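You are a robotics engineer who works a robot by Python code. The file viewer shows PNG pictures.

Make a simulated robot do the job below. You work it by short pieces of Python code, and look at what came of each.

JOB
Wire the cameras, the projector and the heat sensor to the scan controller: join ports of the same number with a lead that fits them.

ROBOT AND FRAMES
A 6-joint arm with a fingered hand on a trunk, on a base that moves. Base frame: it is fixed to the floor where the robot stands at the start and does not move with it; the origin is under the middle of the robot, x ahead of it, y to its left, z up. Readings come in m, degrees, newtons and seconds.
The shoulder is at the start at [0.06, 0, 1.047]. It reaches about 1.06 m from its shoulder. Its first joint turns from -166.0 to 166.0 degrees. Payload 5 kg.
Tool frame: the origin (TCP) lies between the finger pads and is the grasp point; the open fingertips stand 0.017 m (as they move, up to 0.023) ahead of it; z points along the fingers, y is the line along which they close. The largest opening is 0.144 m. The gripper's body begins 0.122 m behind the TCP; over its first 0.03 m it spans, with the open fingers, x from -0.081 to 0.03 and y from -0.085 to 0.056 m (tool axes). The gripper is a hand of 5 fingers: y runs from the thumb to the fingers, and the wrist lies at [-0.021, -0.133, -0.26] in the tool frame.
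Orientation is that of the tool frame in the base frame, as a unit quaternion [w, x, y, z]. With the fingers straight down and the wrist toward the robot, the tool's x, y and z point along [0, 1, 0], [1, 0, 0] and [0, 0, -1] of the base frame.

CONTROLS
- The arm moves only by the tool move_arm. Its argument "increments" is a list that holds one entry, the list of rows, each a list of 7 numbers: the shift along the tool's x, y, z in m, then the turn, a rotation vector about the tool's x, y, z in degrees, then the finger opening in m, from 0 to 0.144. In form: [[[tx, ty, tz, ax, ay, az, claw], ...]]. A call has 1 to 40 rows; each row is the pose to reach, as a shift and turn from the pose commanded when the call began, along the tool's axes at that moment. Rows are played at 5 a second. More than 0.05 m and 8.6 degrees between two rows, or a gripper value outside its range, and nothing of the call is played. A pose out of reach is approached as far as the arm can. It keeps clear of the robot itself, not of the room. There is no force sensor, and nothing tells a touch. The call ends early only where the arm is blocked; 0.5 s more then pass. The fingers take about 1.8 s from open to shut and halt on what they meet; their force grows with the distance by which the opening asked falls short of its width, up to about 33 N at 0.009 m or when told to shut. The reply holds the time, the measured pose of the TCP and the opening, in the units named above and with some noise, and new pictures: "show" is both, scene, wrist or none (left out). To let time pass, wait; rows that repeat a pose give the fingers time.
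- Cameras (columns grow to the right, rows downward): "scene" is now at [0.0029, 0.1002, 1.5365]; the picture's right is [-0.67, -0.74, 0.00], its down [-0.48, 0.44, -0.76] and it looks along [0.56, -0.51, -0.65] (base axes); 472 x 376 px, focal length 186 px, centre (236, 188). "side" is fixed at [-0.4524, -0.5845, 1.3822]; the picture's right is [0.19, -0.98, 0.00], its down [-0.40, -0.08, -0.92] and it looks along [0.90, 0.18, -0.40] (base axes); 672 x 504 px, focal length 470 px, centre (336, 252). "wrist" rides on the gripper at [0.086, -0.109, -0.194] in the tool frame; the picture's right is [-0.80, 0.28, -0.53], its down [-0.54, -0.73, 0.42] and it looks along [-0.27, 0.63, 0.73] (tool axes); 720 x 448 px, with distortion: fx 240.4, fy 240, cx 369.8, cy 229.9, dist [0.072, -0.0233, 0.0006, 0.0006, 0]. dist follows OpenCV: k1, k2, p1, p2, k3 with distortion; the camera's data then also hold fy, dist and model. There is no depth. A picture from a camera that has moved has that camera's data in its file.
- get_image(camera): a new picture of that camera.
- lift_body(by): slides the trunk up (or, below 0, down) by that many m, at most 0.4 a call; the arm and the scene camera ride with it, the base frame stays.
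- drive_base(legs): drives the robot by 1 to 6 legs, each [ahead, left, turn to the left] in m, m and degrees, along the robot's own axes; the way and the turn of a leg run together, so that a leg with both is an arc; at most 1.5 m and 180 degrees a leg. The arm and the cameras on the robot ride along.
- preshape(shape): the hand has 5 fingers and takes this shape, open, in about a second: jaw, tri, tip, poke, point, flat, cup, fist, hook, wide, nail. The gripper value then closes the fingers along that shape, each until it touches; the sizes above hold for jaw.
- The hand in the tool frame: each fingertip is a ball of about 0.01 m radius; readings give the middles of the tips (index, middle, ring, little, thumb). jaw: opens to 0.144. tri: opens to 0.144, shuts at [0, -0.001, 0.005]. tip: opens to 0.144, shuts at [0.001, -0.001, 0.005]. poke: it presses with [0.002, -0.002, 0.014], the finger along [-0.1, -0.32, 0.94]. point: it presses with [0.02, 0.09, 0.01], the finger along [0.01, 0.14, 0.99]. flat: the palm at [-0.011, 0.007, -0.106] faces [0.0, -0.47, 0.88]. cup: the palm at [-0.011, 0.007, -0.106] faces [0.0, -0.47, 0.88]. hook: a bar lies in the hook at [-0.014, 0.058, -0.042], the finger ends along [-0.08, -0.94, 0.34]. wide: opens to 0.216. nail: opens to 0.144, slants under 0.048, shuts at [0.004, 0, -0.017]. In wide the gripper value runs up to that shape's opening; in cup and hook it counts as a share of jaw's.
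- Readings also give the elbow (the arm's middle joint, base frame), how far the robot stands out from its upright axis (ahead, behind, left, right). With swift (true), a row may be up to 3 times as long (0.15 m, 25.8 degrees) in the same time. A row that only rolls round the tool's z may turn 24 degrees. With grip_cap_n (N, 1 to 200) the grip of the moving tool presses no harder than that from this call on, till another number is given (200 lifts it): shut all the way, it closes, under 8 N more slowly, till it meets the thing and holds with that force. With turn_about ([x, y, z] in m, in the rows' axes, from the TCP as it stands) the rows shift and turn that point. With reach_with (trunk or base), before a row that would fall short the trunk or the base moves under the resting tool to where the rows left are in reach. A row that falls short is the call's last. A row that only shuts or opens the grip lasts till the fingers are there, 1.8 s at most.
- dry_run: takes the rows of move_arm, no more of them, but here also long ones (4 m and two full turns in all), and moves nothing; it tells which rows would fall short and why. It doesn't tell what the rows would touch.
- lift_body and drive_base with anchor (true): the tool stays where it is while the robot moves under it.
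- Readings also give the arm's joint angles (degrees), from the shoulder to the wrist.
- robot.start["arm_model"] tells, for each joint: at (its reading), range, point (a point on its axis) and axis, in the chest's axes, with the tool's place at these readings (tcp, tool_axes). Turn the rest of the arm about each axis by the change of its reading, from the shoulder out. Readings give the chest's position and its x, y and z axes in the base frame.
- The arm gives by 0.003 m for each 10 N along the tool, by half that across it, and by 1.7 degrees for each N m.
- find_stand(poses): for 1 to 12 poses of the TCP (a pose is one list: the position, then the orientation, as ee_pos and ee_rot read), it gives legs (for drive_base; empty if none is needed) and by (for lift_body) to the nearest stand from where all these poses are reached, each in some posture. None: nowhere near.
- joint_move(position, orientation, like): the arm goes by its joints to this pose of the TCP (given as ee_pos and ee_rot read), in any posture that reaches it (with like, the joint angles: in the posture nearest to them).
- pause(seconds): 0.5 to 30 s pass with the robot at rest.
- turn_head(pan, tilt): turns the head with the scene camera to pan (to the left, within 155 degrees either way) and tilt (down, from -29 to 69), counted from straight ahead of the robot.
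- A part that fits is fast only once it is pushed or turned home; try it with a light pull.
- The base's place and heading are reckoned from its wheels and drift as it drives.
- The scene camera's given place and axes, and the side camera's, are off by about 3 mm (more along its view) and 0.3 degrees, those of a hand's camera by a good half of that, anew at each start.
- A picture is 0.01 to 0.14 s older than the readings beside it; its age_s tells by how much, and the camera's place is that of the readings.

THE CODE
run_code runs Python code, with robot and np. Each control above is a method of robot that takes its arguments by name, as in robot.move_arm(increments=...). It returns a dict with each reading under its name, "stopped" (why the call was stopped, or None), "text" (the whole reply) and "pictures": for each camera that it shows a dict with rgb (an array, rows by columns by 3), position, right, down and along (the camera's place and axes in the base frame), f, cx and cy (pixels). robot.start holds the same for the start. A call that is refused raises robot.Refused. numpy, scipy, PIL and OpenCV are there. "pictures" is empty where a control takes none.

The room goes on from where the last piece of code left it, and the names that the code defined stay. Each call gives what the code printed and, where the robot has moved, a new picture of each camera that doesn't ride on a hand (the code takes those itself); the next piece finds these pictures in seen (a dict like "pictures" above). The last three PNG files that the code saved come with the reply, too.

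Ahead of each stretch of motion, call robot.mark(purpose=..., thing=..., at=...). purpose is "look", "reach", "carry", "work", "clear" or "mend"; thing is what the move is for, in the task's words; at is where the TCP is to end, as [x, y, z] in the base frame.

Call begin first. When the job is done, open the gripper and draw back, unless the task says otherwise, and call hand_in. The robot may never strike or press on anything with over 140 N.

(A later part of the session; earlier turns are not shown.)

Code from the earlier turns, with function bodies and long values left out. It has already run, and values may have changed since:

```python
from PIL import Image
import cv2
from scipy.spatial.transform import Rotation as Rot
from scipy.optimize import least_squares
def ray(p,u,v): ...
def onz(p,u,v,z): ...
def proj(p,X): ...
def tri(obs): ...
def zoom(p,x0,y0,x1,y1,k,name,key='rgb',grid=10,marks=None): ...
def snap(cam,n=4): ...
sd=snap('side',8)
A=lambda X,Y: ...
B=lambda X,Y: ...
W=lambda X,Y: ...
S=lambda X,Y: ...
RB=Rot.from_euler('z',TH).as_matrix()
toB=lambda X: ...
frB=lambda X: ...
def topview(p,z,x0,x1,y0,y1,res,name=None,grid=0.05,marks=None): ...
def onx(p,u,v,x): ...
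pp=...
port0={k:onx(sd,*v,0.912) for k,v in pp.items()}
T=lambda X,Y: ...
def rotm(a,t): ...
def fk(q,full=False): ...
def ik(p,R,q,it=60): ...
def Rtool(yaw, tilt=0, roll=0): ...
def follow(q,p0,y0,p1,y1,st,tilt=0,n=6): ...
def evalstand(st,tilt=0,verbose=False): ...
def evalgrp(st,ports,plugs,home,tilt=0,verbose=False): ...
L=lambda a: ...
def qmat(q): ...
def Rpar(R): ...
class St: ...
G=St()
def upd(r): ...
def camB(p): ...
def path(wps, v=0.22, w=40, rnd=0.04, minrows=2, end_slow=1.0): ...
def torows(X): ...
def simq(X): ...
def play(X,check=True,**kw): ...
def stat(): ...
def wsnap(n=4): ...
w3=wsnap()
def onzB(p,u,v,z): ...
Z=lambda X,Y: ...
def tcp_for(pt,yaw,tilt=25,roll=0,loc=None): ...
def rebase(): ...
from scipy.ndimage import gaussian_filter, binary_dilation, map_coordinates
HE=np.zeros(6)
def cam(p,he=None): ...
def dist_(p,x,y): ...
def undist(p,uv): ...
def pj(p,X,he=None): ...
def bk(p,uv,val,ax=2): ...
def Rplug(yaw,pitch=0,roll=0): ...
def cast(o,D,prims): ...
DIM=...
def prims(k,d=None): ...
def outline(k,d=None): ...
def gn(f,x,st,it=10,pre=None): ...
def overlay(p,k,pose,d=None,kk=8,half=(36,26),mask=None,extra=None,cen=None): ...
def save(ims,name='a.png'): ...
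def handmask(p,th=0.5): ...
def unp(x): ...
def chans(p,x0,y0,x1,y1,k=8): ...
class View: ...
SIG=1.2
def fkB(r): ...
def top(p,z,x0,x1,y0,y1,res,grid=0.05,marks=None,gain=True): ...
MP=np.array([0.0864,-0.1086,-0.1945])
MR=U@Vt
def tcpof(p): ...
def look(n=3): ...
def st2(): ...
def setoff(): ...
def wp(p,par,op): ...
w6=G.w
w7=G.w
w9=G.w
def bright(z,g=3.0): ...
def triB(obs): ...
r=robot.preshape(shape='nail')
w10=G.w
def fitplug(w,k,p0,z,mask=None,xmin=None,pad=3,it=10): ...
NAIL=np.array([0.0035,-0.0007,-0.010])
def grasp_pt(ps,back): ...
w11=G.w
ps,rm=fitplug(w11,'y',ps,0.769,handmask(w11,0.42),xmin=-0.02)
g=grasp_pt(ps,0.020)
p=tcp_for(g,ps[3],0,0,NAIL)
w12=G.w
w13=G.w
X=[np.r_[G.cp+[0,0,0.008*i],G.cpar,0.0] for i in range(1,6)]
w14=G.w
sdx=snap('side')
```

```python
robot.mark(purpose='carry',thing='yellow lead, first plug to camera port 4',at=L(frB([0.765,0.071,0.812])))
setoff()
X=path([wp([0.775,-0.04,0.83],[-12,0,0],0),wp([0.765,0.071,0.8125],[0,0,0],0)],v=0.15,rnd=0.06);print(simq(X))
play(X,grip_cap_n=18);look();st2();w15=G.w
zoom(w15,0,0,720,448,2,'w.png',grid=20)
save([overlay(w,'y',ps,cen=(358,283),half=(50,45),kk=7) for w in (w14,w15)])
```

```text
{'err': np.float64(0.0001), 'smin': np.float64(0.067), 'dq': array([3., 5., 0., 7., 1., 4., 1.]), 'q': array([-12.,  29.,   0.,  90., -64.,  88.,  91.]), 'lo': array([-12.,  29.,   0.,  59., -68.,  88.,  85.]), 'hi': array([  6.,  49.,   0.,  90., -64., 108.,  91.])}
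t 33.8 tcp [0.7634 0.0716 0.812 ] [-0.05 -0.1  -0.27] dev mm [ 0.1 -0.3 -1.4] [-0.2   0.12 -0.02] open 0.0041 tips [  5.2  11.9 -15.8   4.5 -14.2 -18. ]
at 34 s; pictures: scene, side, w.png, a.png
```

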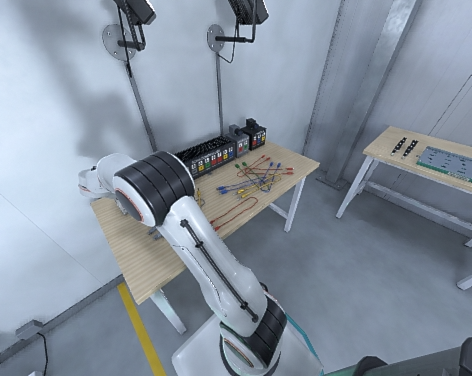

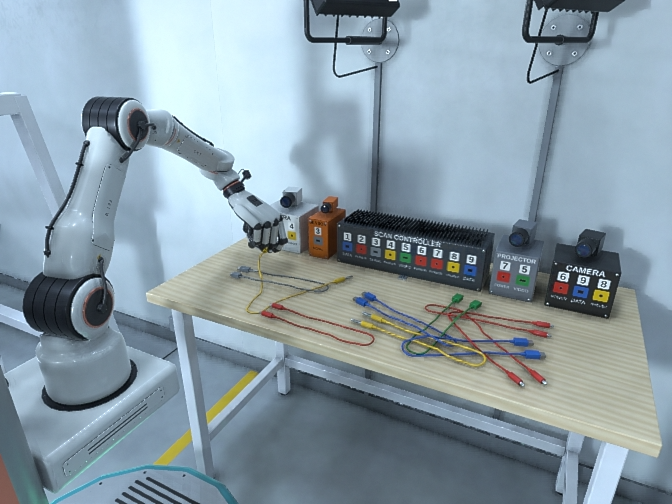

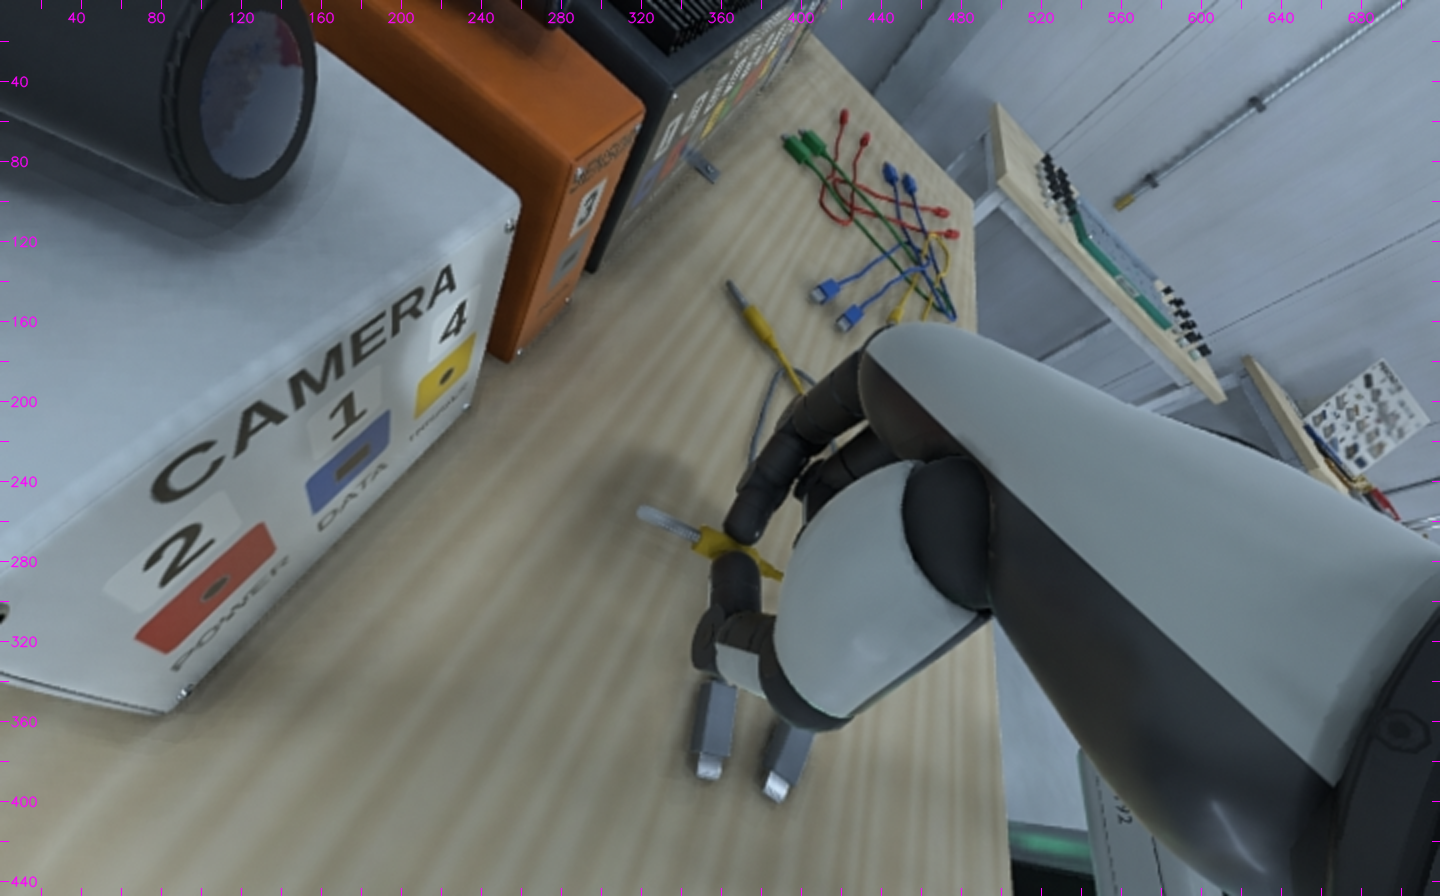

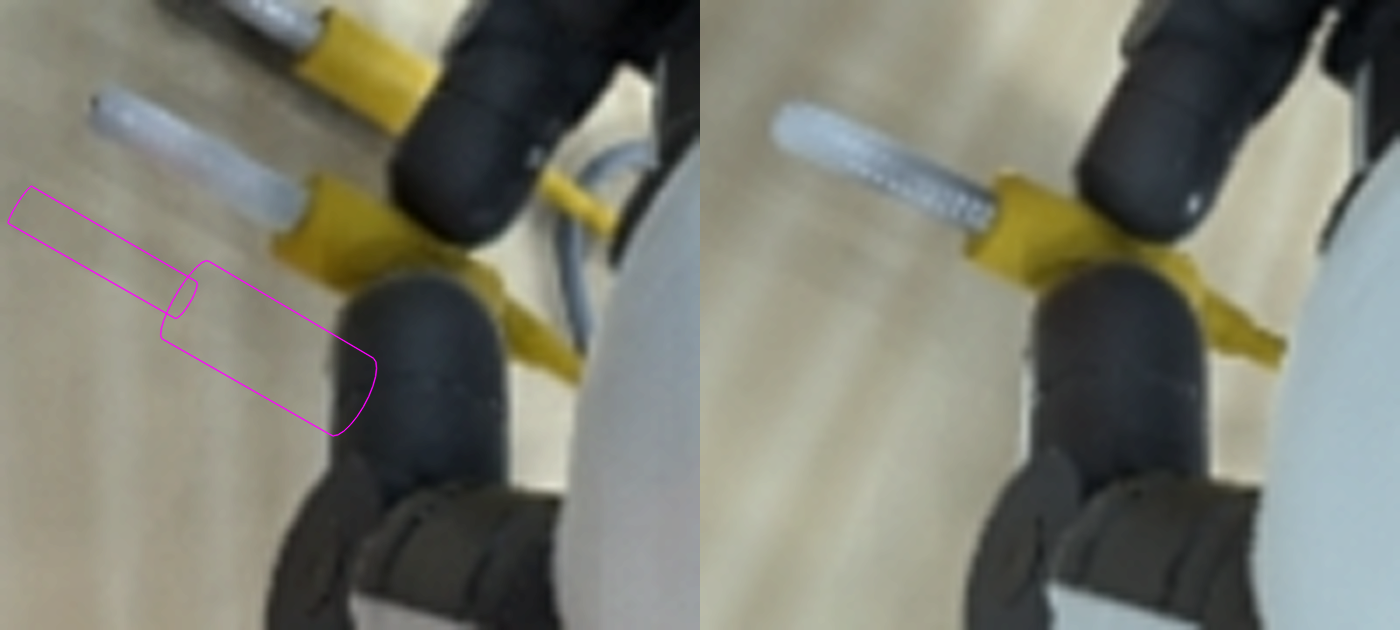

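```python
sd15=snap('side',8);sc15=snap('scene',6)
save([bright(zoom(sd15,245,220,305,270,12,None),1.3)],'a.png')
save([bright(zoom(w15,305,240,400,305,12,None),1.6)],'b.png')
```

```text
at 34 s; pictures: a.png, b.png
```

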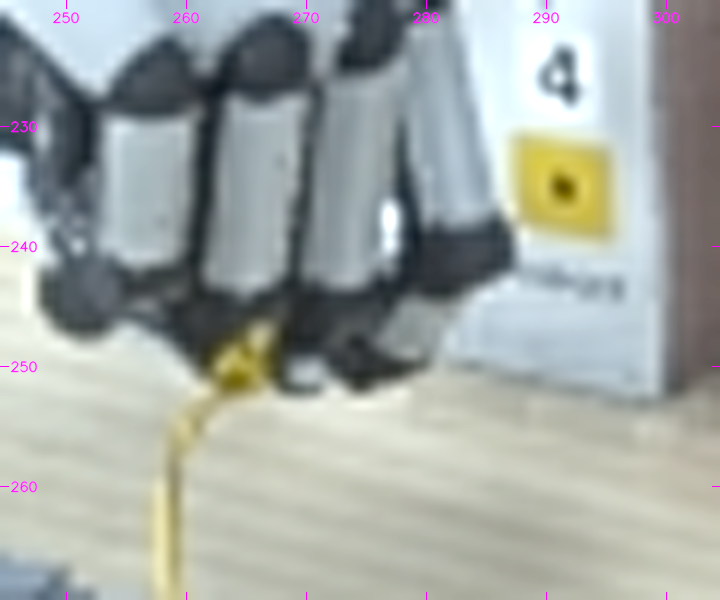

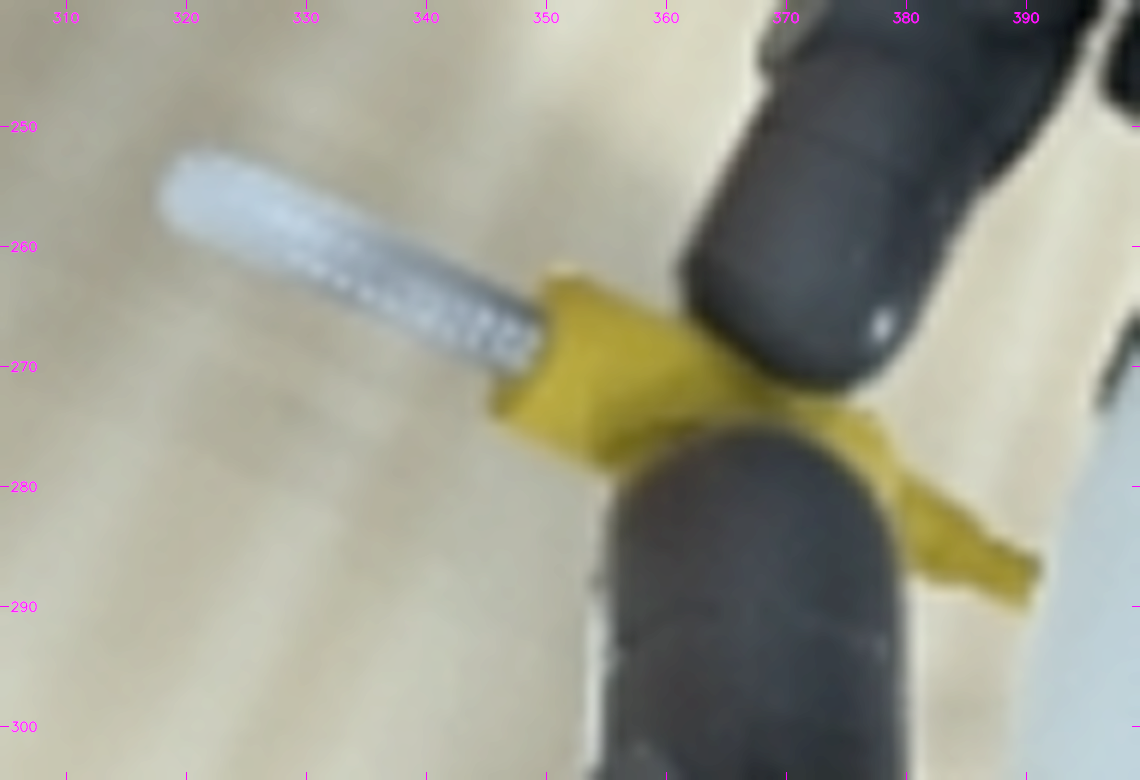

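```python
def prims(k,d=None):
    d=DIM[k] if d is None else d;t='c' if k in 'yr' else 'b'
    P=[(1,t,-d[3],0,d[4],d[5]),(2,t,0,d[0],d[1],d[2]),(3,'c',-d[3]-0.004,-d[3],0.0042,0),(3,'c',-d[3]-0.009,-d[3],0.0034,0),(3,'c',-d[3]-0.014,-d[3],0.0023,0)]
    if k=='y':
        P[1]=(2,t,0,d[0]-0.0016,d[1],d[2]);P+=[(2,t,0,d[0]-0.0007,d[1]*0.8,0),(2,t,0,d[0],d[1]*0.5,0)]
    return P
def toolframe(w):
    # copy of a wrist picture whose 'bench' frame is the level hand frame: origin TCP, x tool x, y left, z up
    q=dict(w);F=np.diag([1,-1,-1.]);q['position']=frB(F@MP);Rc=RB@F@MR;q['right'],q['down'],q['along']=Rc.T;return q
def hmask(p,th=0.5,dil=1):
    im=p['rgb'].astype(float);V=im.max(2);Y=im@[.299,.587,.114]
    sat=(V-im.min(2))/(V+8)
    ref=np.percentile(Y[240:320,300:345],70)
    dark=(Y<th*ref)&(sat<0.4)
    m=np.zeros(V.shape,np.uint8);cv2.fillPoly(m,[np.array([[388,305],[391,285],[399,262],[420,235],[430,165],[470,158],[720,250],[720,448],[600,448],[500,315],[400,355],[376,335]])],1)
    reg=np.zeros(V.shape,bool);reg[170:380,345:440]=True
    dark=cv2.morphologyEx((dark&reg).astype(np.uint8),cv2.MORPH_OPEN,np.ones((3,3)))
    m[304:345,342:400]=1
    n,lb=cv2.connectedComponents(dark|m);keep=lb==lb[330,420]
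    from scipy.ndimage import binary_fill_holes
    return binary_dilation(binary_fill_holes(keep),iterations=dil)
DIM['y']=[0.029,0.0031,0.0031,0.030,0.0064,0.0064]
ovs=[]
for w in (w6,w7,w11,w9):
    p0,_=fitplug(w,'y',ps if w in (w9,w11) or False else np.array([0.8332,-0.128,0.769,-32,0,0]),0.769,hmask(w)) if False else (None,None)
for nm,w,p0 in (('w6',w6,[0.8332,-0.128,-32]),('w7',w7,[0.8335,-0.1286,-32]),('w9',w9,[0.836,-0.1255,-29.6]),('w11',w11,[0.8361,-0.1238,-29.6])):
    un=lambda x:(np.array([x[0],x[1],0.769,x[2],0,0]),[x[3],x[4],x[4],x[5],x[6],x[6]])
    x0=[*p0,0.029,0.0031,0.03,0.0064];mk=hmask(w);v=View(w,'y',un(x0)[0],mk,pad=3)
    x,sg=gn(lambda x:v.res('y',*un(x)),x0,[4e-4,4e-4,1,4e-4,2e-4,4e-4,2e-4],12,lambda x:v.reweight('y',*un(x)));print(nm,x[:3],(x[3:]*1000).round(2),v.rms)
def inhand(w,k,x0,z0,fix=None,mask=None,d=None,it=12):
    # x: shoulder distance from pinch, y (left), yaw, pitch ; axis passes pinch plane x=0.004 at height z0
    q=toolframe(w);mk=hmask(w) if mask is None else mask
    def un(x):
        x=np.array(x,float)
        if fix: 
            for i,a in fix.items(): x[i]=a
        return np.r_[np.array([0.004,x[1],z0])+x[0]*Rplug(x[2],x[3])[:,0],x[2],x[3],0]
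    v=View(q,k,un(x0),mk,pad=3);free=[i for i in range(4) if not(fix and i in fix)]
    def full(y): x=np.array(x0,float);x[free]=y;return x
    y,sg=gn(lambda y:v.res(k,un(full(y)),d),np.array(x0)[free],np.array([4e-4,4e-4,1,1.5])[free],it,lambda y:v.reweight(k,un(full(y)),d))
    x=full(y)
    if fix:
        for i,a in fix.items(): x[i]=a
    v.wt[:]=1;cost=np.mean(v.res(k,un(x),d)**2)
    return x,un(x),round(float(cost),3),q,mk
for nm,w in (('w14',w14),('w15',w15)):
    for fx in (None,{3:0},{2:0}):
        x,po,c,q,mk=inhand(w,'y',[0.02,0.002,2,0],0.0118,fx);print(nm,fx,(x[:2]*1000).round(1),x[2:].round(1),c,'tip',((po[:3]+0.029*Rplug(*po[3:])[:,0])*1000).round(1))
        if fx is None: ovs.append(overlay(q,'y',po,mask=mk,half=(42,26)))
save(ovs)
```

```text
w6 [  0.8332  -0.1281 -32.1276] [28.58  2.86 29.77  6.37] 2.76
w7 [  0.8335  -0.1286 -32.1472] [28.41  2.91 29.89  6.42] 2.76
w9 [  0.836   -0.1255 -29.7012] [29.12  2.71 30.    6.45] 4.95
w11 [  0.8362  -0.1237 -29.1105] [30.19  3.18 28.87  6.34] 3.64
w14 None [19.3  2.6] [ 0.7 -0.1] 6.805 tip [52.3  3.2 11.7]
w14 {3: 0} [19.3  2.6] [0.8 0. ] 6.833 tip [52.3  3.3 11.8]
w14 {2: 0} [19.1  2.6] [ 0.  -1.1] 7.208 tip [52.1  2.6 10.9]
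w15 None [20.4  1.9] [ 4.7 -1.5] 5.24 tip [53.2  6.  10.5]
w15 {3: 0} [20.6  1.9] [5.5 0. ] 5.085 tip [53.4  6.6 11.8]
w15 {2: 0} [19.5  2.1] [ 0. -9.] 7.021 tip [51.9  2.1  4.2]
at 34 s; pictures: a.png
```

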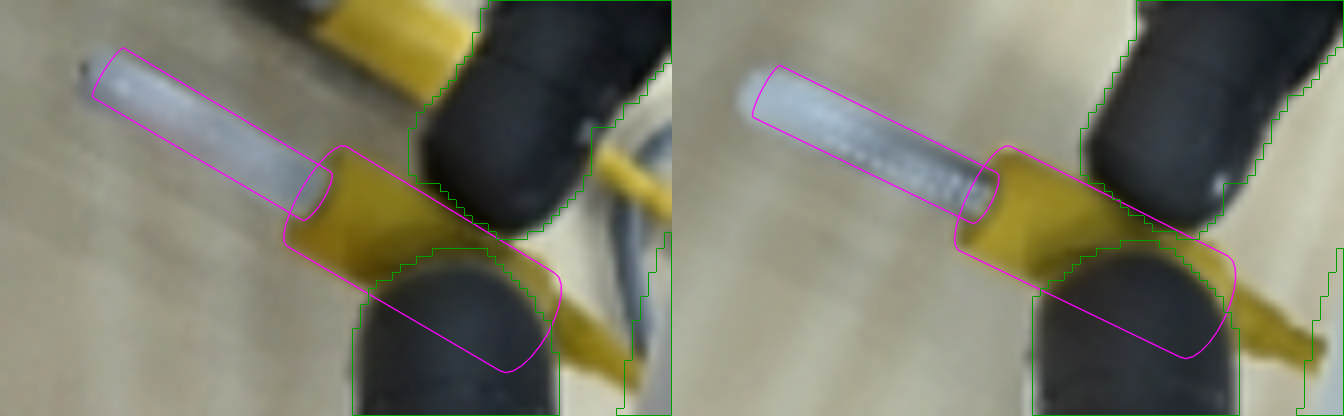

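```python
def face(p,x,y0,y1,z0,z1,res,g=1.6,marks=None):
    zs=np.arange(z1,z0,-res);ys=np.arange(y1,y0,-res);ZZ,YY=np.meshgrid(zs,ys,indexing='ij')
    uv=pj(p,np.stack([np.full(ZZ.shape,x),YY,ZZ],-1)).astype(np.float32)
    im=bright(cv2.remap(p['rgb'],uv[...,0],uv[...,1],cv2.INTER_CUBIC),g)
    for y in np.arange(np.ceil(y0/.01)*.01,y1,.01):
        c=int(round((y1-y)/res));cv2.line(im,(c,0),(c,6),(255,0,255),1)
        if round(y*100)%2==0: cv2.putText(im,'%.2f'%y,(c-16,18),0,0.4,(255,0,255),1,cv2.LINE_AA)
    for z in np.arange(np.ceil(z0/.01)*.01,z1,.01):
        r=int(round((z1-z)/res));cv2.line(im,(0,r),(6,r),(255,0,255),1);cv2.putText(im,'%.2f'%z,(8,r+4),0,0.4,(255,0,255),1,cv2.LINE_AA)
    return im
Image.fromarray(np.vstack([face(p,0.905,-0.24,0.2,0.795,0.88,0.00025) for p in (w3,w15,w10)])).save('a.png')
```

```text
at 34 s; pictures: a.png
```

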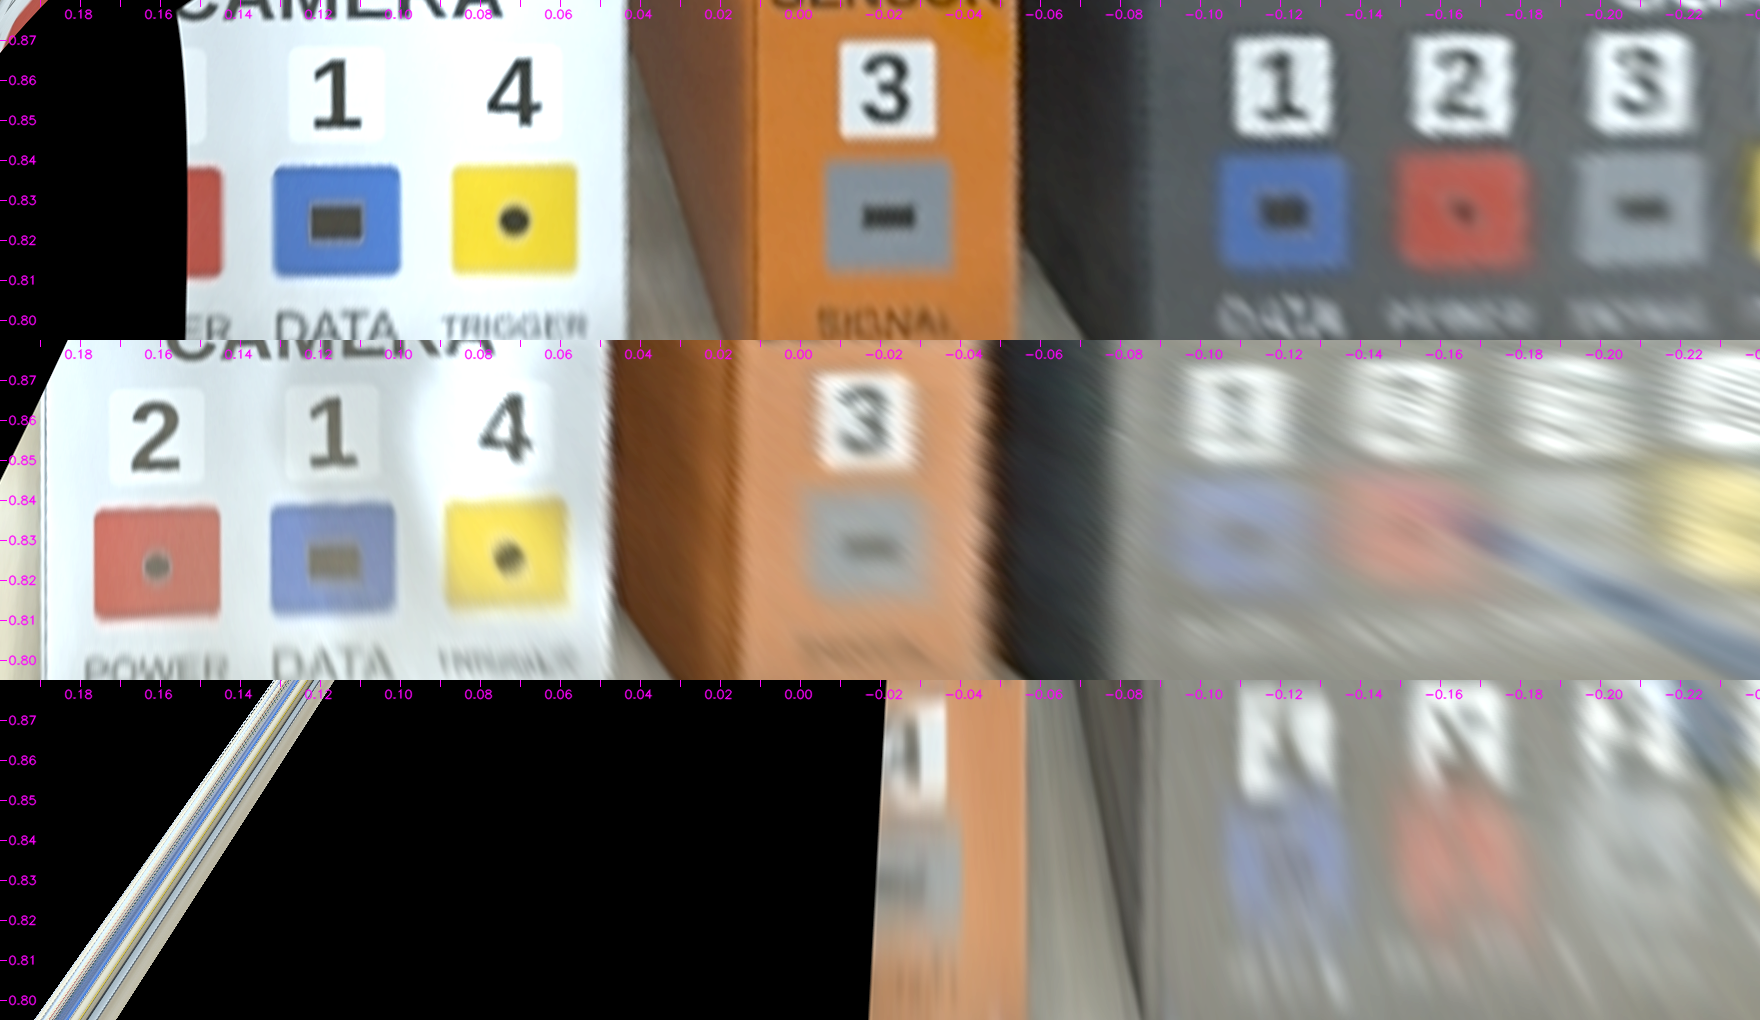

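```python
KIND={'1':'b','9':'b','2':'r','6':'r','7':'r','3':'s','4':'y','8':'y','5':'g'}
HOLE={'y':(0.0038,),'r':(0.0034,),'b':(0.0066,0.0046),'s':(0.0066,0.0028),'g':(0.0076,0.0028)}
def plate_meas(p,P,k,yaw=0.0,mask=None,ss=4,d0=(0,0),sy=0.65,it=8):
    # image position of the plate centre P (bench), by render and compare
    R=Rplug(yaw);cor=np.array([[0,a*0.016,b*0.014] for a in(-1,1) for b in(-1,1)])@R.T+P
    c,Rc=cam(p)
    if np.min((cor-c)@Rc[:,2])<0.03: return None
    Yc=(cor-c)@Rc
    if np.max(np.linalg.norm(Yc[:,:2],axis=1)/Yc[:,2])>1.7: return None
    uv=pj(p,cor)+d0;H,W=p['rgb'].shape[:2]
    x0,y0=np.floor(uv.min(0)-6).astype(int);x1,y1=np.ceil(uv.max(0)+7).astype(int)
    if x0<0 or y0<0 or x1>W or y1>H: return None
    h,w=y1-y0,x1-x0;rs=np.random.RandomState(0)
    U,V=np.meshgrid(x0-.5+(np.arange(w*ss)+.5)/ss,y0-.5+(np.arange(h*ss)+.5)/ss);UV=np.stack([U,V],-1)+(rs.rand(*U.shape,2)-.5)/ss
    D0=undist(p,UV);Du=undist(p,UV+[1,0])-D0;Dv=undist(p,UV+[0,1])-D0;M=R.T@Rc;o=R.T@(c-P)
    m=np.zeros((h,w),np.uint8);cv2.fillConvexPoly(m,cv2.convexHull((uv-[x0,y0]).round().astype(np.int32)),1);m=binary_dilation(m,iterations=3 if 'dist' in p else 2)
    if mask is not None: m&=~mask[y0:y1,x0:x1]
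    if m.sum()<30: return None
    im=p['rgb'][y0:y1,x0:x1].astype(float);Y=im@[.299,.587,.114];yY=Y[m];yC=np.stack([im[...,0]-Y,im[...,2]-Y],-1)[m]
    yy,xx=np.nonzero(m);lin=np.stack([xx/w-.5,yy/h-.5],1);wt=np.ones(m.sum());info={}
    def f(x):
        D=(D0-x[0]*Du-x[1]*Dv)@M.T;t=-o[0]/D[...,0];a=o[1]+t*D[...,1];b=o[2]+t*D[...,2]
        pl_=(np.abs(a)<0.0159)&(np.abs(b)<0.0138);hh=HOLE[k]
        ho=(a*a+b*b<hh[0]**2) if len(hh)==1 else (np.abs(a)<hh[0])&(np.abs(b)<hh[1])
        lb=(np.abs(a)<0.012)&(np.abs(b-0.0318)<0.0125);tx=(np.abs(a)<0.016)&(np.abs(b+0.026)<0.0035)
        F=np.stack([pl_,ho,lb,tx],-1).astype(np.float32).reshape(h,ss,w,ss,4).mean((1,3));out=[]
        for sg_,y in ((sy,yY[:,None]),(SIG if 'dist' in p else 0.9,yC)):
            Fb=gaussian_filter(F,(sg_,sg_,0))[m];A_=np.hstack([Fb,np.ones((len(Fb),1)),lin])*wt[:,None]
            co=np.linalg.solve(A_.T@A_+1e-3*np.eye(7),A_.T@(y*wt[:,None]));out.append(A_@co-y*wt[:,None]);info[sg_]=co
        return np.hstack([out[0],out[1]*0.8]).ravel()
    def pre(x):
        wt[:]=1;e=np.linalg.norm(f(x).reshape(-1,3),axis=1);info['rms']=np.sqrt(np.mean(e**2));wt[:]=1/np.sqrt(1+(e/max(2.5*np.median(e),2))**2)
    x,sg=gn(f,d0,[0.35,0.35],it,pre)
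    return pj(p,P)+x,x,sg,info['rms']
PORT={k:np.array([0.9055,v[1]-0.0065,0.825]) for k,v in port0.items()}
for k,uv in pp.items(): PORT[k]=bk(sd,uv,0.9055-0.006*(port0[k][1]),0)
OBS=[]
def addobs(p,names,mask=None,d0=None,verbose=True):
    for k in names:
        r=plate_meas(p,PORT[k],KIND[k[1]],FYAW,mask,d0=(0,0) if d0 is None else d0)
        if r is None: continue
        if verbose: print(k,r[0].round(2),r[1].round(2),r[2].round(2),round(r[3],1))
        OBS.append((p,k,r[0],np.hypot(r[2],0.08)))
FYAW=0.3
addobs(sd,list(PORT));print()
addobs(w3,['L1','L4','S3','C1','C2','C3','C4','C5','C6','C7','C8','C9']);print()
addobs(w15,['L2','L1','L4','S3','C1','C2'])
```

```text
L2 [268.   230.59] [0.07 0.09] [0.05 0.06] 12.4
L1 [279.58 232.86] [-0.06  0.21] [0.07 0.07] 14.3
L4 [291.4  235.14] [0.04 0.07] [0.05 0.05] 7.6
S3 [317.64 240.19] [-0.   -0.03] [0.05 0.05] 5.9
C1 [346.91 245.81] [0.27 0.03] [0.04 0.04] 5.9
C2 [360.79 248.52] [ 0.01 -0.12] [0.05 0.05] 6.2
C3 [375.08 251.29] [0.01 0.08] [0.06 0.05] 7.1
C4 [389.76 254.26] [0.12 0.05] [0.04 0.05] 9.2
C5 [404.85 257.18] [0.07 0.11] [0.07 0.07] 5.9
C6 [420.37 260.22] [0.16 0.01] [0.05 0.06] 4.9
C7 [436.38 263.3 ] [ 0.21 -0.04] [0.06 0.06] 5.5
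C8 [452.79 266.53] [ 0.12 -0.13] [0.05 0.05] 11.7
C9 [469.62 269.7 ] [0.12 0.03] [0.06 0.05] 8.8
P7 [503.01 276.29] [ 0.17 -0.05] [0.04 0.04] 5.3
P5 [522.14 279.99] [0.14 0.15] [0.06 0.05] 6.2
R6 [560.32 287.46] [-0.01 -0.04] [0.06 0.06] 8.5
R9 [580.07 291.45] [ 0.07 -0.05] [0.05 0.05] 8.4
R8 [600.5  295.42] [-0.    0.09] [0.05 0.05] 14.5

L1 [105.35 387.6 ] [ 1.42 -1.89] [0.02 0.02] 6.6
L4 [149.85 329.13] [ 1.15 -2.04] [0.02 0.02] 5.5
S3 [214.69 245.53] [-0.24 -0.26] [0.01 0.02] 1.9
C1 [257.38 189.55] [-0.04 -0.37] [0.02 0.04] 2.7
C2 [271.7  170.42] [-0.41 -0.12] [0.03 0.05] 2.4
C3 [283.94 153.85] [-0.32  0.14] [0.03 0.05] 5.1
C4 [294.45 139.52] [-0.33 -0.18] [0.02 0.05] 5.3
C5 [303.72 126.93] [-0.3   0.06] [0.08 0.15] 8.3
C6 [311.64 115.43] [-0.48 -0.49] [0.08 0.15] 8.1
C7 [318.94 105.73] [-0.41 -0.17] [0.25 0.51] 17.6
C8 [325.58  96.28] [-0.28 -0.7 ] [0.06 0.13] 9.7
C9 [331.63  88.24] [-0.04 -0.23] [0.14 0.26] 13.3

L2 [107.52 292.58] [ 3.15 -4.12] [0.03 0.03] 6.1
L1 [175.81 230.23] [ 0.28 -0.98] [0.03 0.04] 5.0
L4 [222.56 187.58] [ 0.07 -0.96] [0.08 0.1 ] 10.0
S3 [283.83 129.79] [-1.39  0.24] [0.12 0.16] 11.1
C1 [323.17  91.26] [-0.9  -0.41] [0.17 0.21] 4.9
C2 [335.83  78.85] [-1.34  0.  ] [0.26 0.4 ] 7.1
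at 34 s; pictures: none, as the robot has not moved
```

```python
DEV={'L':['L2','L1','L4'],'S':['S3'],'C':['C%d'%i for i in range(1,10)],'P':['P7','P5'],'R':['R6','R9','R8']}
def cam(p,he=None):
    c,Rc=camB(p);U,_,Vt=np.linalg.svd(Rc);Rc=U@Vt
    h=((HE if he is None else he) if 'dist' in p else 0)+p.get('corr',np.zeros(6))
    return c+Rc@h[:3],Rc@Rot.from_rotvec(h[3:]).as_matrix()
def ports_of(x):
    # x: x0,yaw,z0, y0 x5, pitch x4, dx x5
    out={};pi=dict(zip('LCPR',x[8:12]));pi['S']=0
    for i,(d,ks) in enumerate(DEV.items()):
        for j,k in enumerate(ks):
            y=x[3+i]-j*pi[d];out[k]=np.array([x[0]+x[12+i]-y*np.tan(np.radians(x[1])),y,x[2]])
    return out
FX=np.array([0.9055,0.3,0.825,0.161,-0.022,-0.122,-0.578,-0.716,0.045,0.046,0.047,0.045,0,0,0,0,0])
def ba(verbose=True):
    global FX,HE,PORT,FYAW
    ims=[]
    for o in OBS:
        if not any(o[0] is a for a in ims): ims.append(o[0])
    sp=[np.array([0.001]*3+[0.0012]*3) if 'dist' in p else np.array([0.005]*3+[0.009]*3) for p in ims]
    def f(x):
        P=ports_of(x[:17]);he=x[17:23]
        for i,p in enumerate(ims): p['corr']=x[23+6*i:29+6*i]
        r=[(pj(p,P[k],he)-uv)/sg for p,k,uv,sg in OBS]
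        return np.concatenate(r+[x[12:17]/0.0003,he/np.array([0.0016]*3+[0.003]*3)]+[x[23+6*i:29+6*i]/sp[i] for i in range(len(ims))])
    x0=np.concatenate([FX,HE]+[p.get('corr',np.zeros(6)) for p in ims])
    sc=np.full(len(x0),1e-3);sc[1]=0.1
    r=least_squares(f,x0,x_scale=sc,loss='soft_l1',f_scale=2.0);x=r.x;res=f(x);FX=x[:17].copy();HE=x[17:23].copy();PORT=ports_of(FX);FYAW=FX[1]
    sg=np.sqrt(np.diag(np.linalg.inv(r.jac.T@r.jac)))
    if verbose:
        print('face',FX[:8],'pitch',(FX[8:12]*1000).round(2),'dx',(FX[12:]*1000).round(2));print('sig',sg[:8],(sg[8:12]*1000).round(2))
        print('HE',(HE[:3]*1000).round(2),np.degrees(HE[3:]).round(3),(sg[17:20]*1000).round(2))
        for p in ims: print(p.get('i','side'),(p['corr'][:3]*1000).round(2),np.degrees(p['corr'][3:]).round(3),end=' | ')
        print('\nrms',np.sqrt(np.mean(res[:2*len(OBS)]**2)).round(2),[(p.get('i','s'),k,(res[2*i:2*i+2]*sg_).round(2)) for i,(p,k,uv,sg_) in enumerate(OBS) if np.abs(res[2*i:2*i+2]).max()>2])
ba()
print(PORT['L4'])
```

```text
face [ 0.9065  0.3427  0.8213  0.1614 -0.0234 -0.1243 -0.5789 -0.7173] pitch [45.02 45.96 47.67 44.9 ] dx [-0.02 -0.    0.13  0.09 -0.2 ]
sig [0.0019 0.1655 0.0019 0.0018 0.0018 0.0019 0.0029 0.0033] [0.2  0.17 0.38 0.26]
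HE [0.59 0.25 0.  ] [-0.153 -0.078 -0.08 ] [1.51 1.49 1.55]
side [0.29 0.32 0.11] [-0.097  0.049 -0.009] | 0 [ 0.07 -0.02  0.99] [ 0.015  0.014 -0.005] | 15 [ 0.16  0.11 -0.99] [-0.038 -0.027 -0.008] | 
rms 0.61 []
[0.9061 0.0714 0.8213]
at 34 s; pictures: none, as the robot has not moved
```

```python
def toolframe(w):
    q=dict(w);q.pop('corr',None);F=np.diag([1,-1,-1.]);q['position']=frB(F@MP);Rc=RB@F@MR;q['right'],q['down'],q['along']=Rc.T;return q
def handpose(w):
    # level-hand frame in bench, from the (corrected) camera pose
    c,Rc=cam(w);c0,R0_=cam(toolframe(w));R=Rc@R0_.T
    return c-R@c0,R
def plugB(w,k,po):
    o,R=handpose(w);Rp=R@Rplug(*po[3:]);sh=o+R@po[:3];a=Rot.from_matrix(Rp).as_euler('ZYX',degrees=True)
    return sh+Rp[:,0]*DIM[k][0],np.array([a[0],-a[1],a[2]])
FL=np.diag([1,-1,-1.])
def aim(w,k,po,tip,ang):
    # commanded pose that puts the plug tip at 'tip' with angles ang (yaw,pitch,roll), from the picture w taken at the present command
    o,R=handpose(w);Rn=Rplug(*ang)@Rplug(*po[3:]).T;tl=po[:3]+DIM[k][0]*Rplug(*po[3:])[:,0]
    on=tip-Rn@tl;dR=Rn@R.T
    par=Rpar(dR@Rtool(*G.cpar));par[0]+=360*np.round((G.cpar[0]-par[0])/360)
    return np.r_[G.cp+on-o,par]
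def nrm(): return Rplug(FYAW)[:,0]
DIM['y']=[0.0295,0.0031,0.0031,0.030,0.0064,0.0064]
x,po,c,q,mk=inhand(w15,'y',[0.02,0.002,5,0],0.0108,{3:0});print(x,po,c)
print(plugB(w15,'y',po),PORT['L4'])
tgt=aim(w15,'y',po,PORT['L4']-0.02*nrm(),[FYAW,0,0]);print(tgt,G.cp,G.cpar)
robot.mark(purpose='carry',thing='yellow lead, first plug to camera port 4',at=L(frB(tgt[:3])))
play(path([[*tgt,0]],v=0.08));look();st2();w16=G.w
x,po,c,q,mk=inhand(w16,'y',x,0.0108,{3:0});print(x,po,c);print(plugB(w16,'y',po),PORT['L4'])
zoom(w16,0,0,560,448,2.5,'w.png',grid=20);save([overlay(q,'y',po)])
```

```text
[0.0197 0.002  5.7672 0.    ] [0.0236 0.004  0.0108 5.7672 0.     0.    ] 4.243
(array([0.8165, 0.0794, 0.8233]), array([ 5.7168, -0.1202, -0.2132])) [0.9061 0.0714 0.8213]
[ 0.8325  0.0689  0.8113 -5.2186 -0.1225 -0.0249] [0.7633 0.0719 0.8134] [ 0.156  -0.2215 -0.2487]
t 35.7 tcp [0.8338 0.0686 0.8095] [-4.95  0.07  0.05] dev mm [ 1.3 -0.2 -1.7] [0.27 0.19 0.07] open 0.004 tips [  5.2  11.9 -15.8   4.5 -14.2 -18. ]
[0.0197 0.0021 4.5627 0.    ] [0.0236 0.0037 0.0108 4.5627 0.     0.    ] 4.799
(array([0.8872, 0.07  , 0.8204]), array([-0.3867,  0.0711,  0.041 ])) [0.9061 0.0714 0.8213]
at 36 s; pictures: scene, side, w.png, a.png
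```

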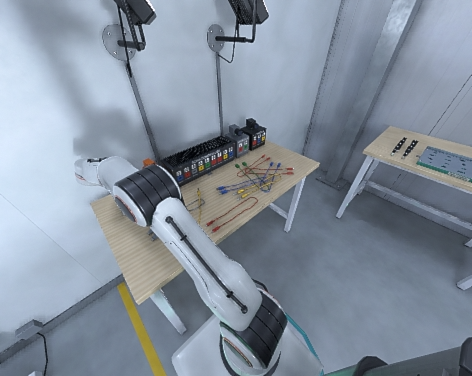

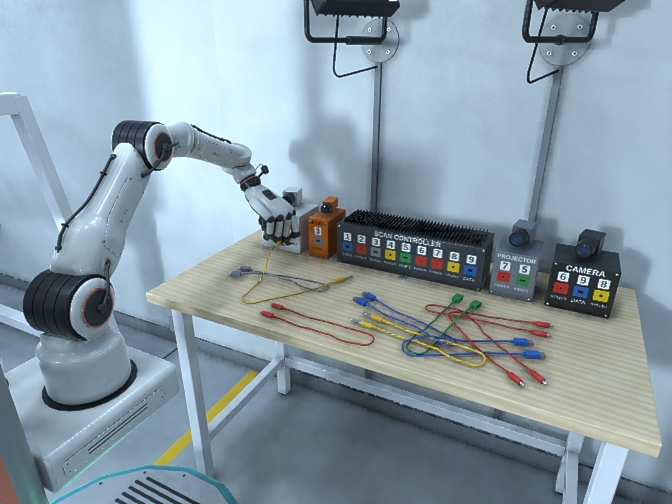

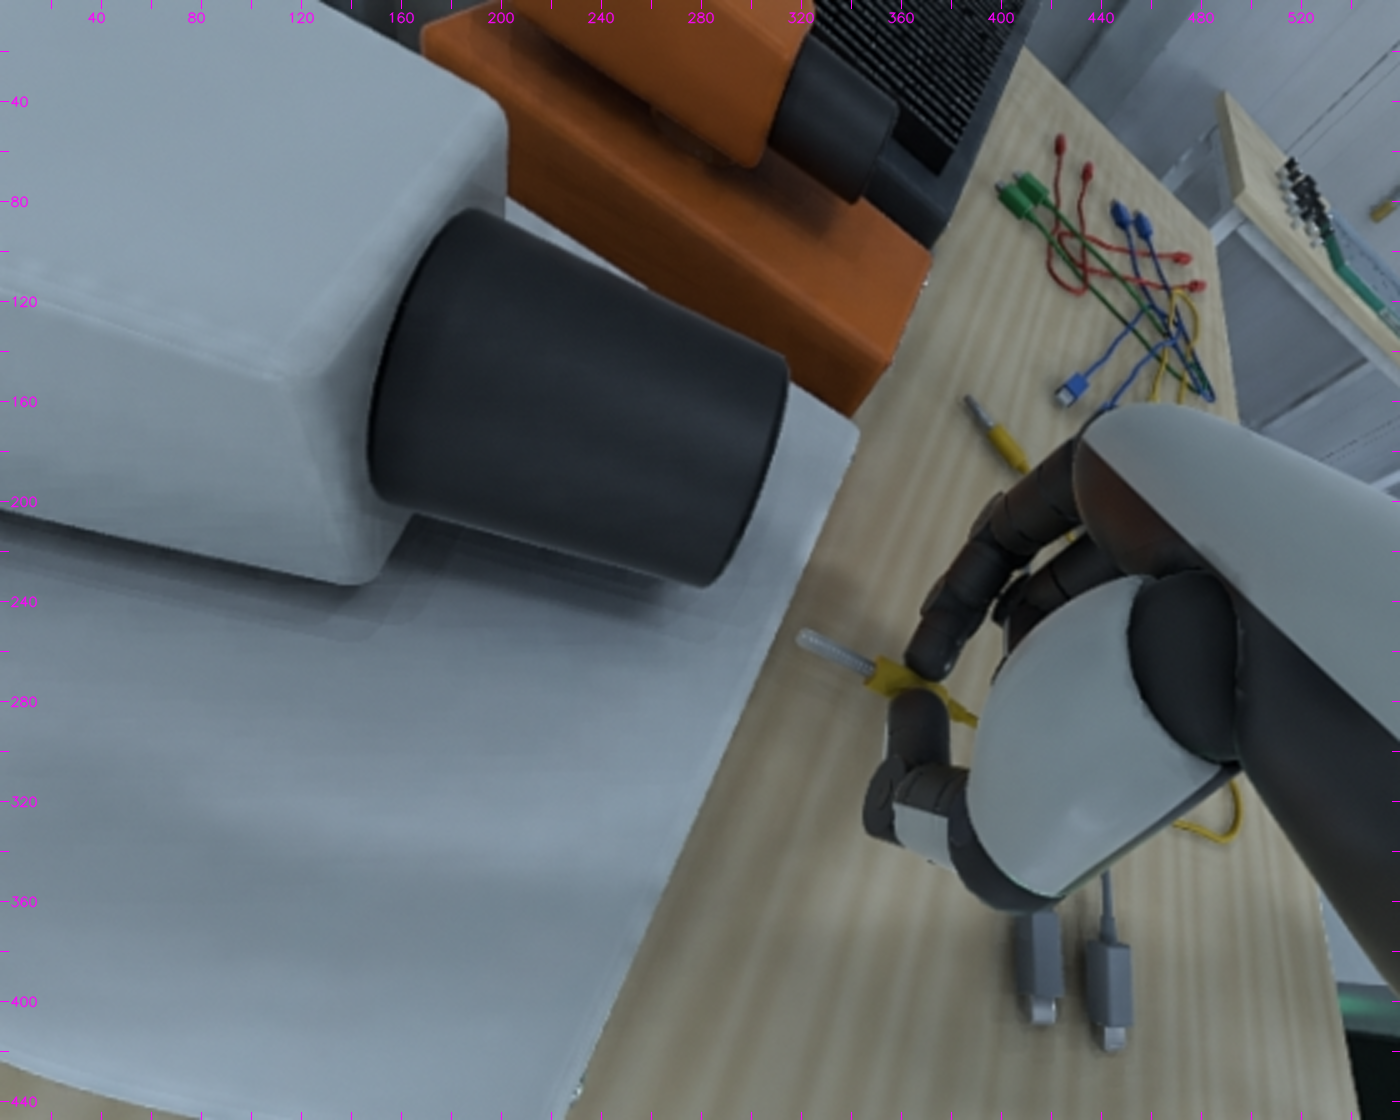

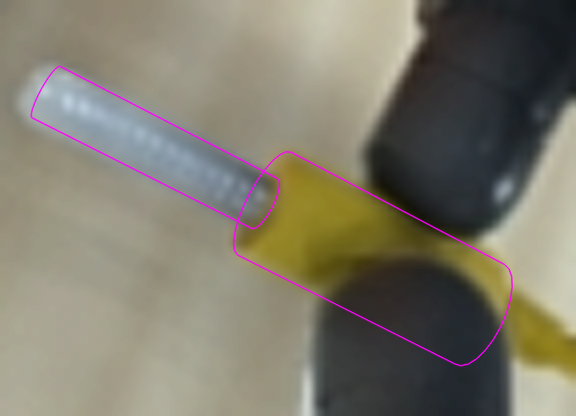

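```python
Image.fromarray(np.vstack([top(p,0.8915,0.885,0.985,-0.16,0.21,0.00025,grid=0.02) for p in (w3,w15,w16)])).save('a.png')
```

```text
at 36 s; pictures: a.png
```

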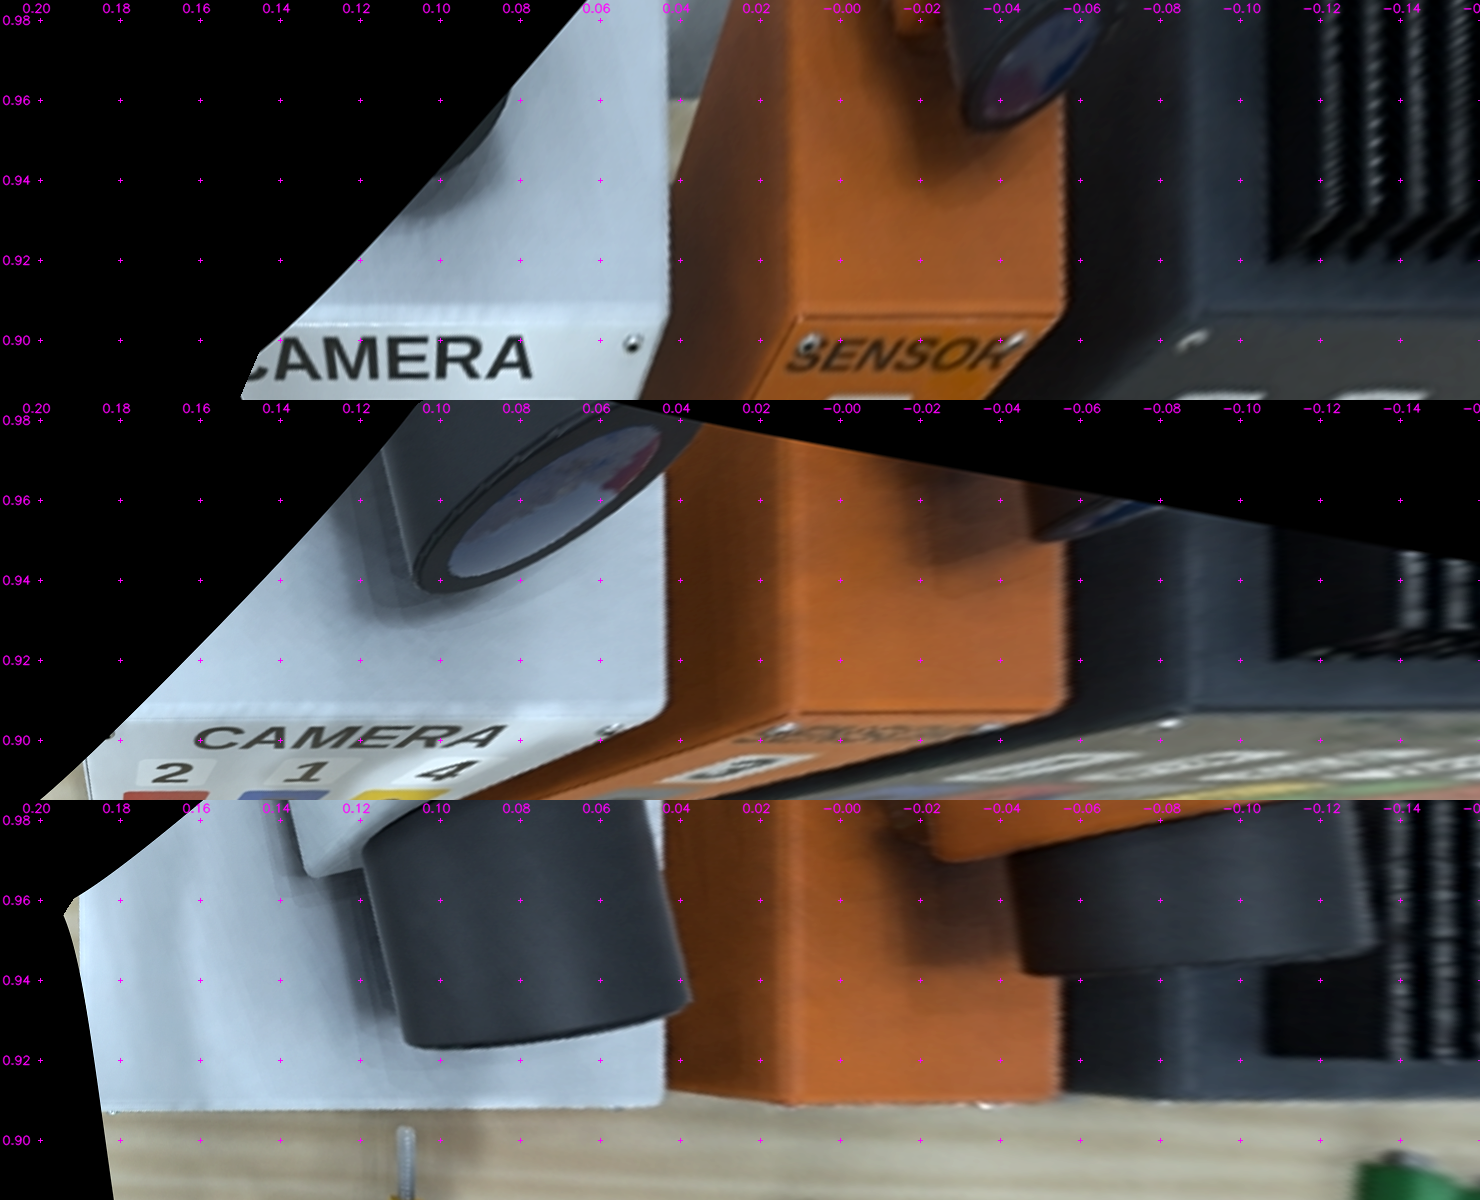

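```python
def setcorr(w,dpos,drot=np.zeros(3)):
    w['corr']=np.zeros(6);c,Rc=cam(w);w['corr']=np.r_[Rc.T@dpos,Rc.T@drot]
setcorr(w16,np.array([0,0.0008,0.001]))
print(plugB(w16,'y',po))
tgt=aim(w16,'y',po,PORT['L4']+0.005*nrm(),[FYAW,0,0]);print(tgt-np.r_[G.cp,G.cpar])
robot.mark(purpose='work',thing='yellow plug into camera port 4',at=L(frB(tgt[:3]+0.025*nrm())))
mid=tgt.copy();mid[:3]-=0.012*nrm()
play(path([[*mid,0],[*tgt,0]],v=0.025));look();st2();w17=G.w;w17['corr']=w16['corr'].copy()
print(plugB(w17,'y',po))
save([overlay(toolframe(w),'y',po,cen=(355,275),half=(50,35)) for w in (w16,w17)])
```

```text
(array([0.8872, 0.0708, 0.8214]), array([-0.3867,  0.0711,  0.041 ]))
[ 0.0239 -0.0001 -0.      0.7294 -0.0674 -0.0469]
t 37.8 tcp [0.8579 0.07   0.8106] [-4.39 -0.09 -0.02] dev mm [ 1.5  1.2 -0.7] [0.1  0.1  0.05] open 0.004 tips [  5.2  11.9 -15.8   4.5 -14.2 -18. ]
(array([0.9112, 0.0727, 0.8223]), array([ 0.1744, -0.0905, -0.0148]))
at 38 s; pictures: scene, side, a.png
```

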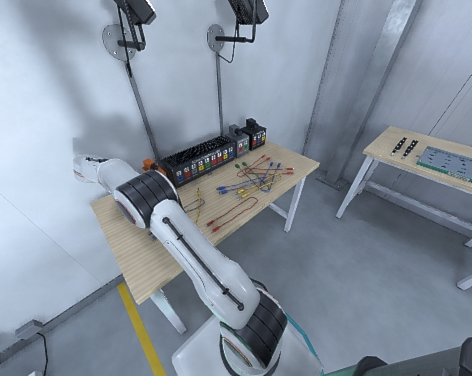

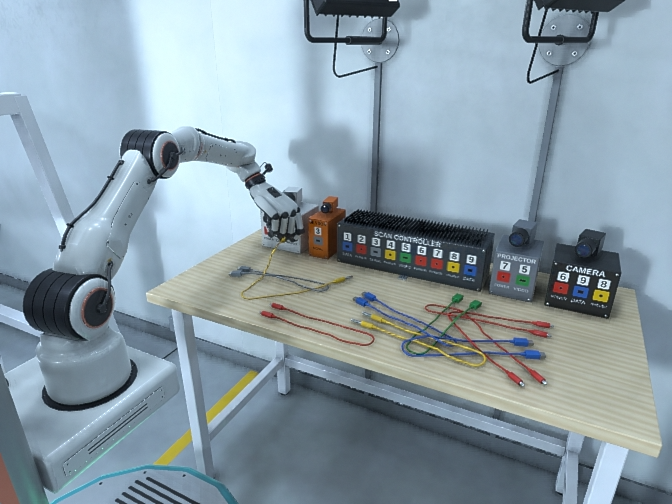

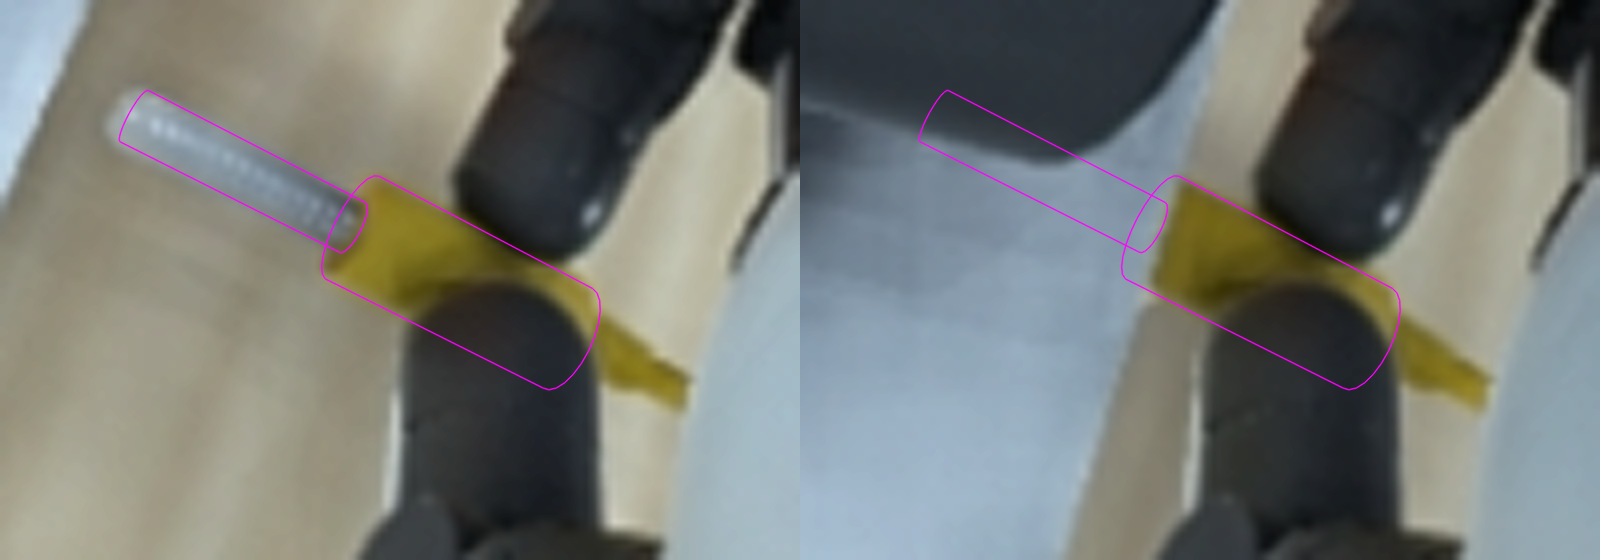

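```python
o,R=handpose(w15)
X,e=triB([(sd15,251.5,244),(w15,368,322)]);print('thumb IP',R.T@(X-o),e)
q=toolframe(w15)
for z in (0.02,0.025,0.03): print(z,bk(q,[346,325],z))
for z in (0.07,0.09,0.11,0.13): print(z,bk(q,[387,310],z),bk(q,[395,345],z))
Image.fromarray(np.vstack([top(p,0.8915,0.90,0.96,-0.16,0.21,0.00025,grid=0.02) for p in (w15,w16,w17)])).save('a.png')
```

```text
thumb IP [-0.0036  0.046   0.0271] [2.3, 2.3]
0.02 [0.0112 0.0515 0.02  ]
0.025 [0.0134 0.0532 0.025 ]
0.03 [0.0155 0.0548 0.03  ]
0.07 [0.01   0.0484 0.07  ] [-0.0008  0.0646  0.07  ]
0.09 [0.0222 0.0581 0.09  ] [0.0131 0.0717 0.09  ]
0.11 [0.0343 0.0677 0.11  ] [0.027  0.0787 0.11  ]
0.13 [0.0465 0.0774 0.13  ] [0.0408 0.0858 0.13  ]
at 38 s; pictures: a.png
```

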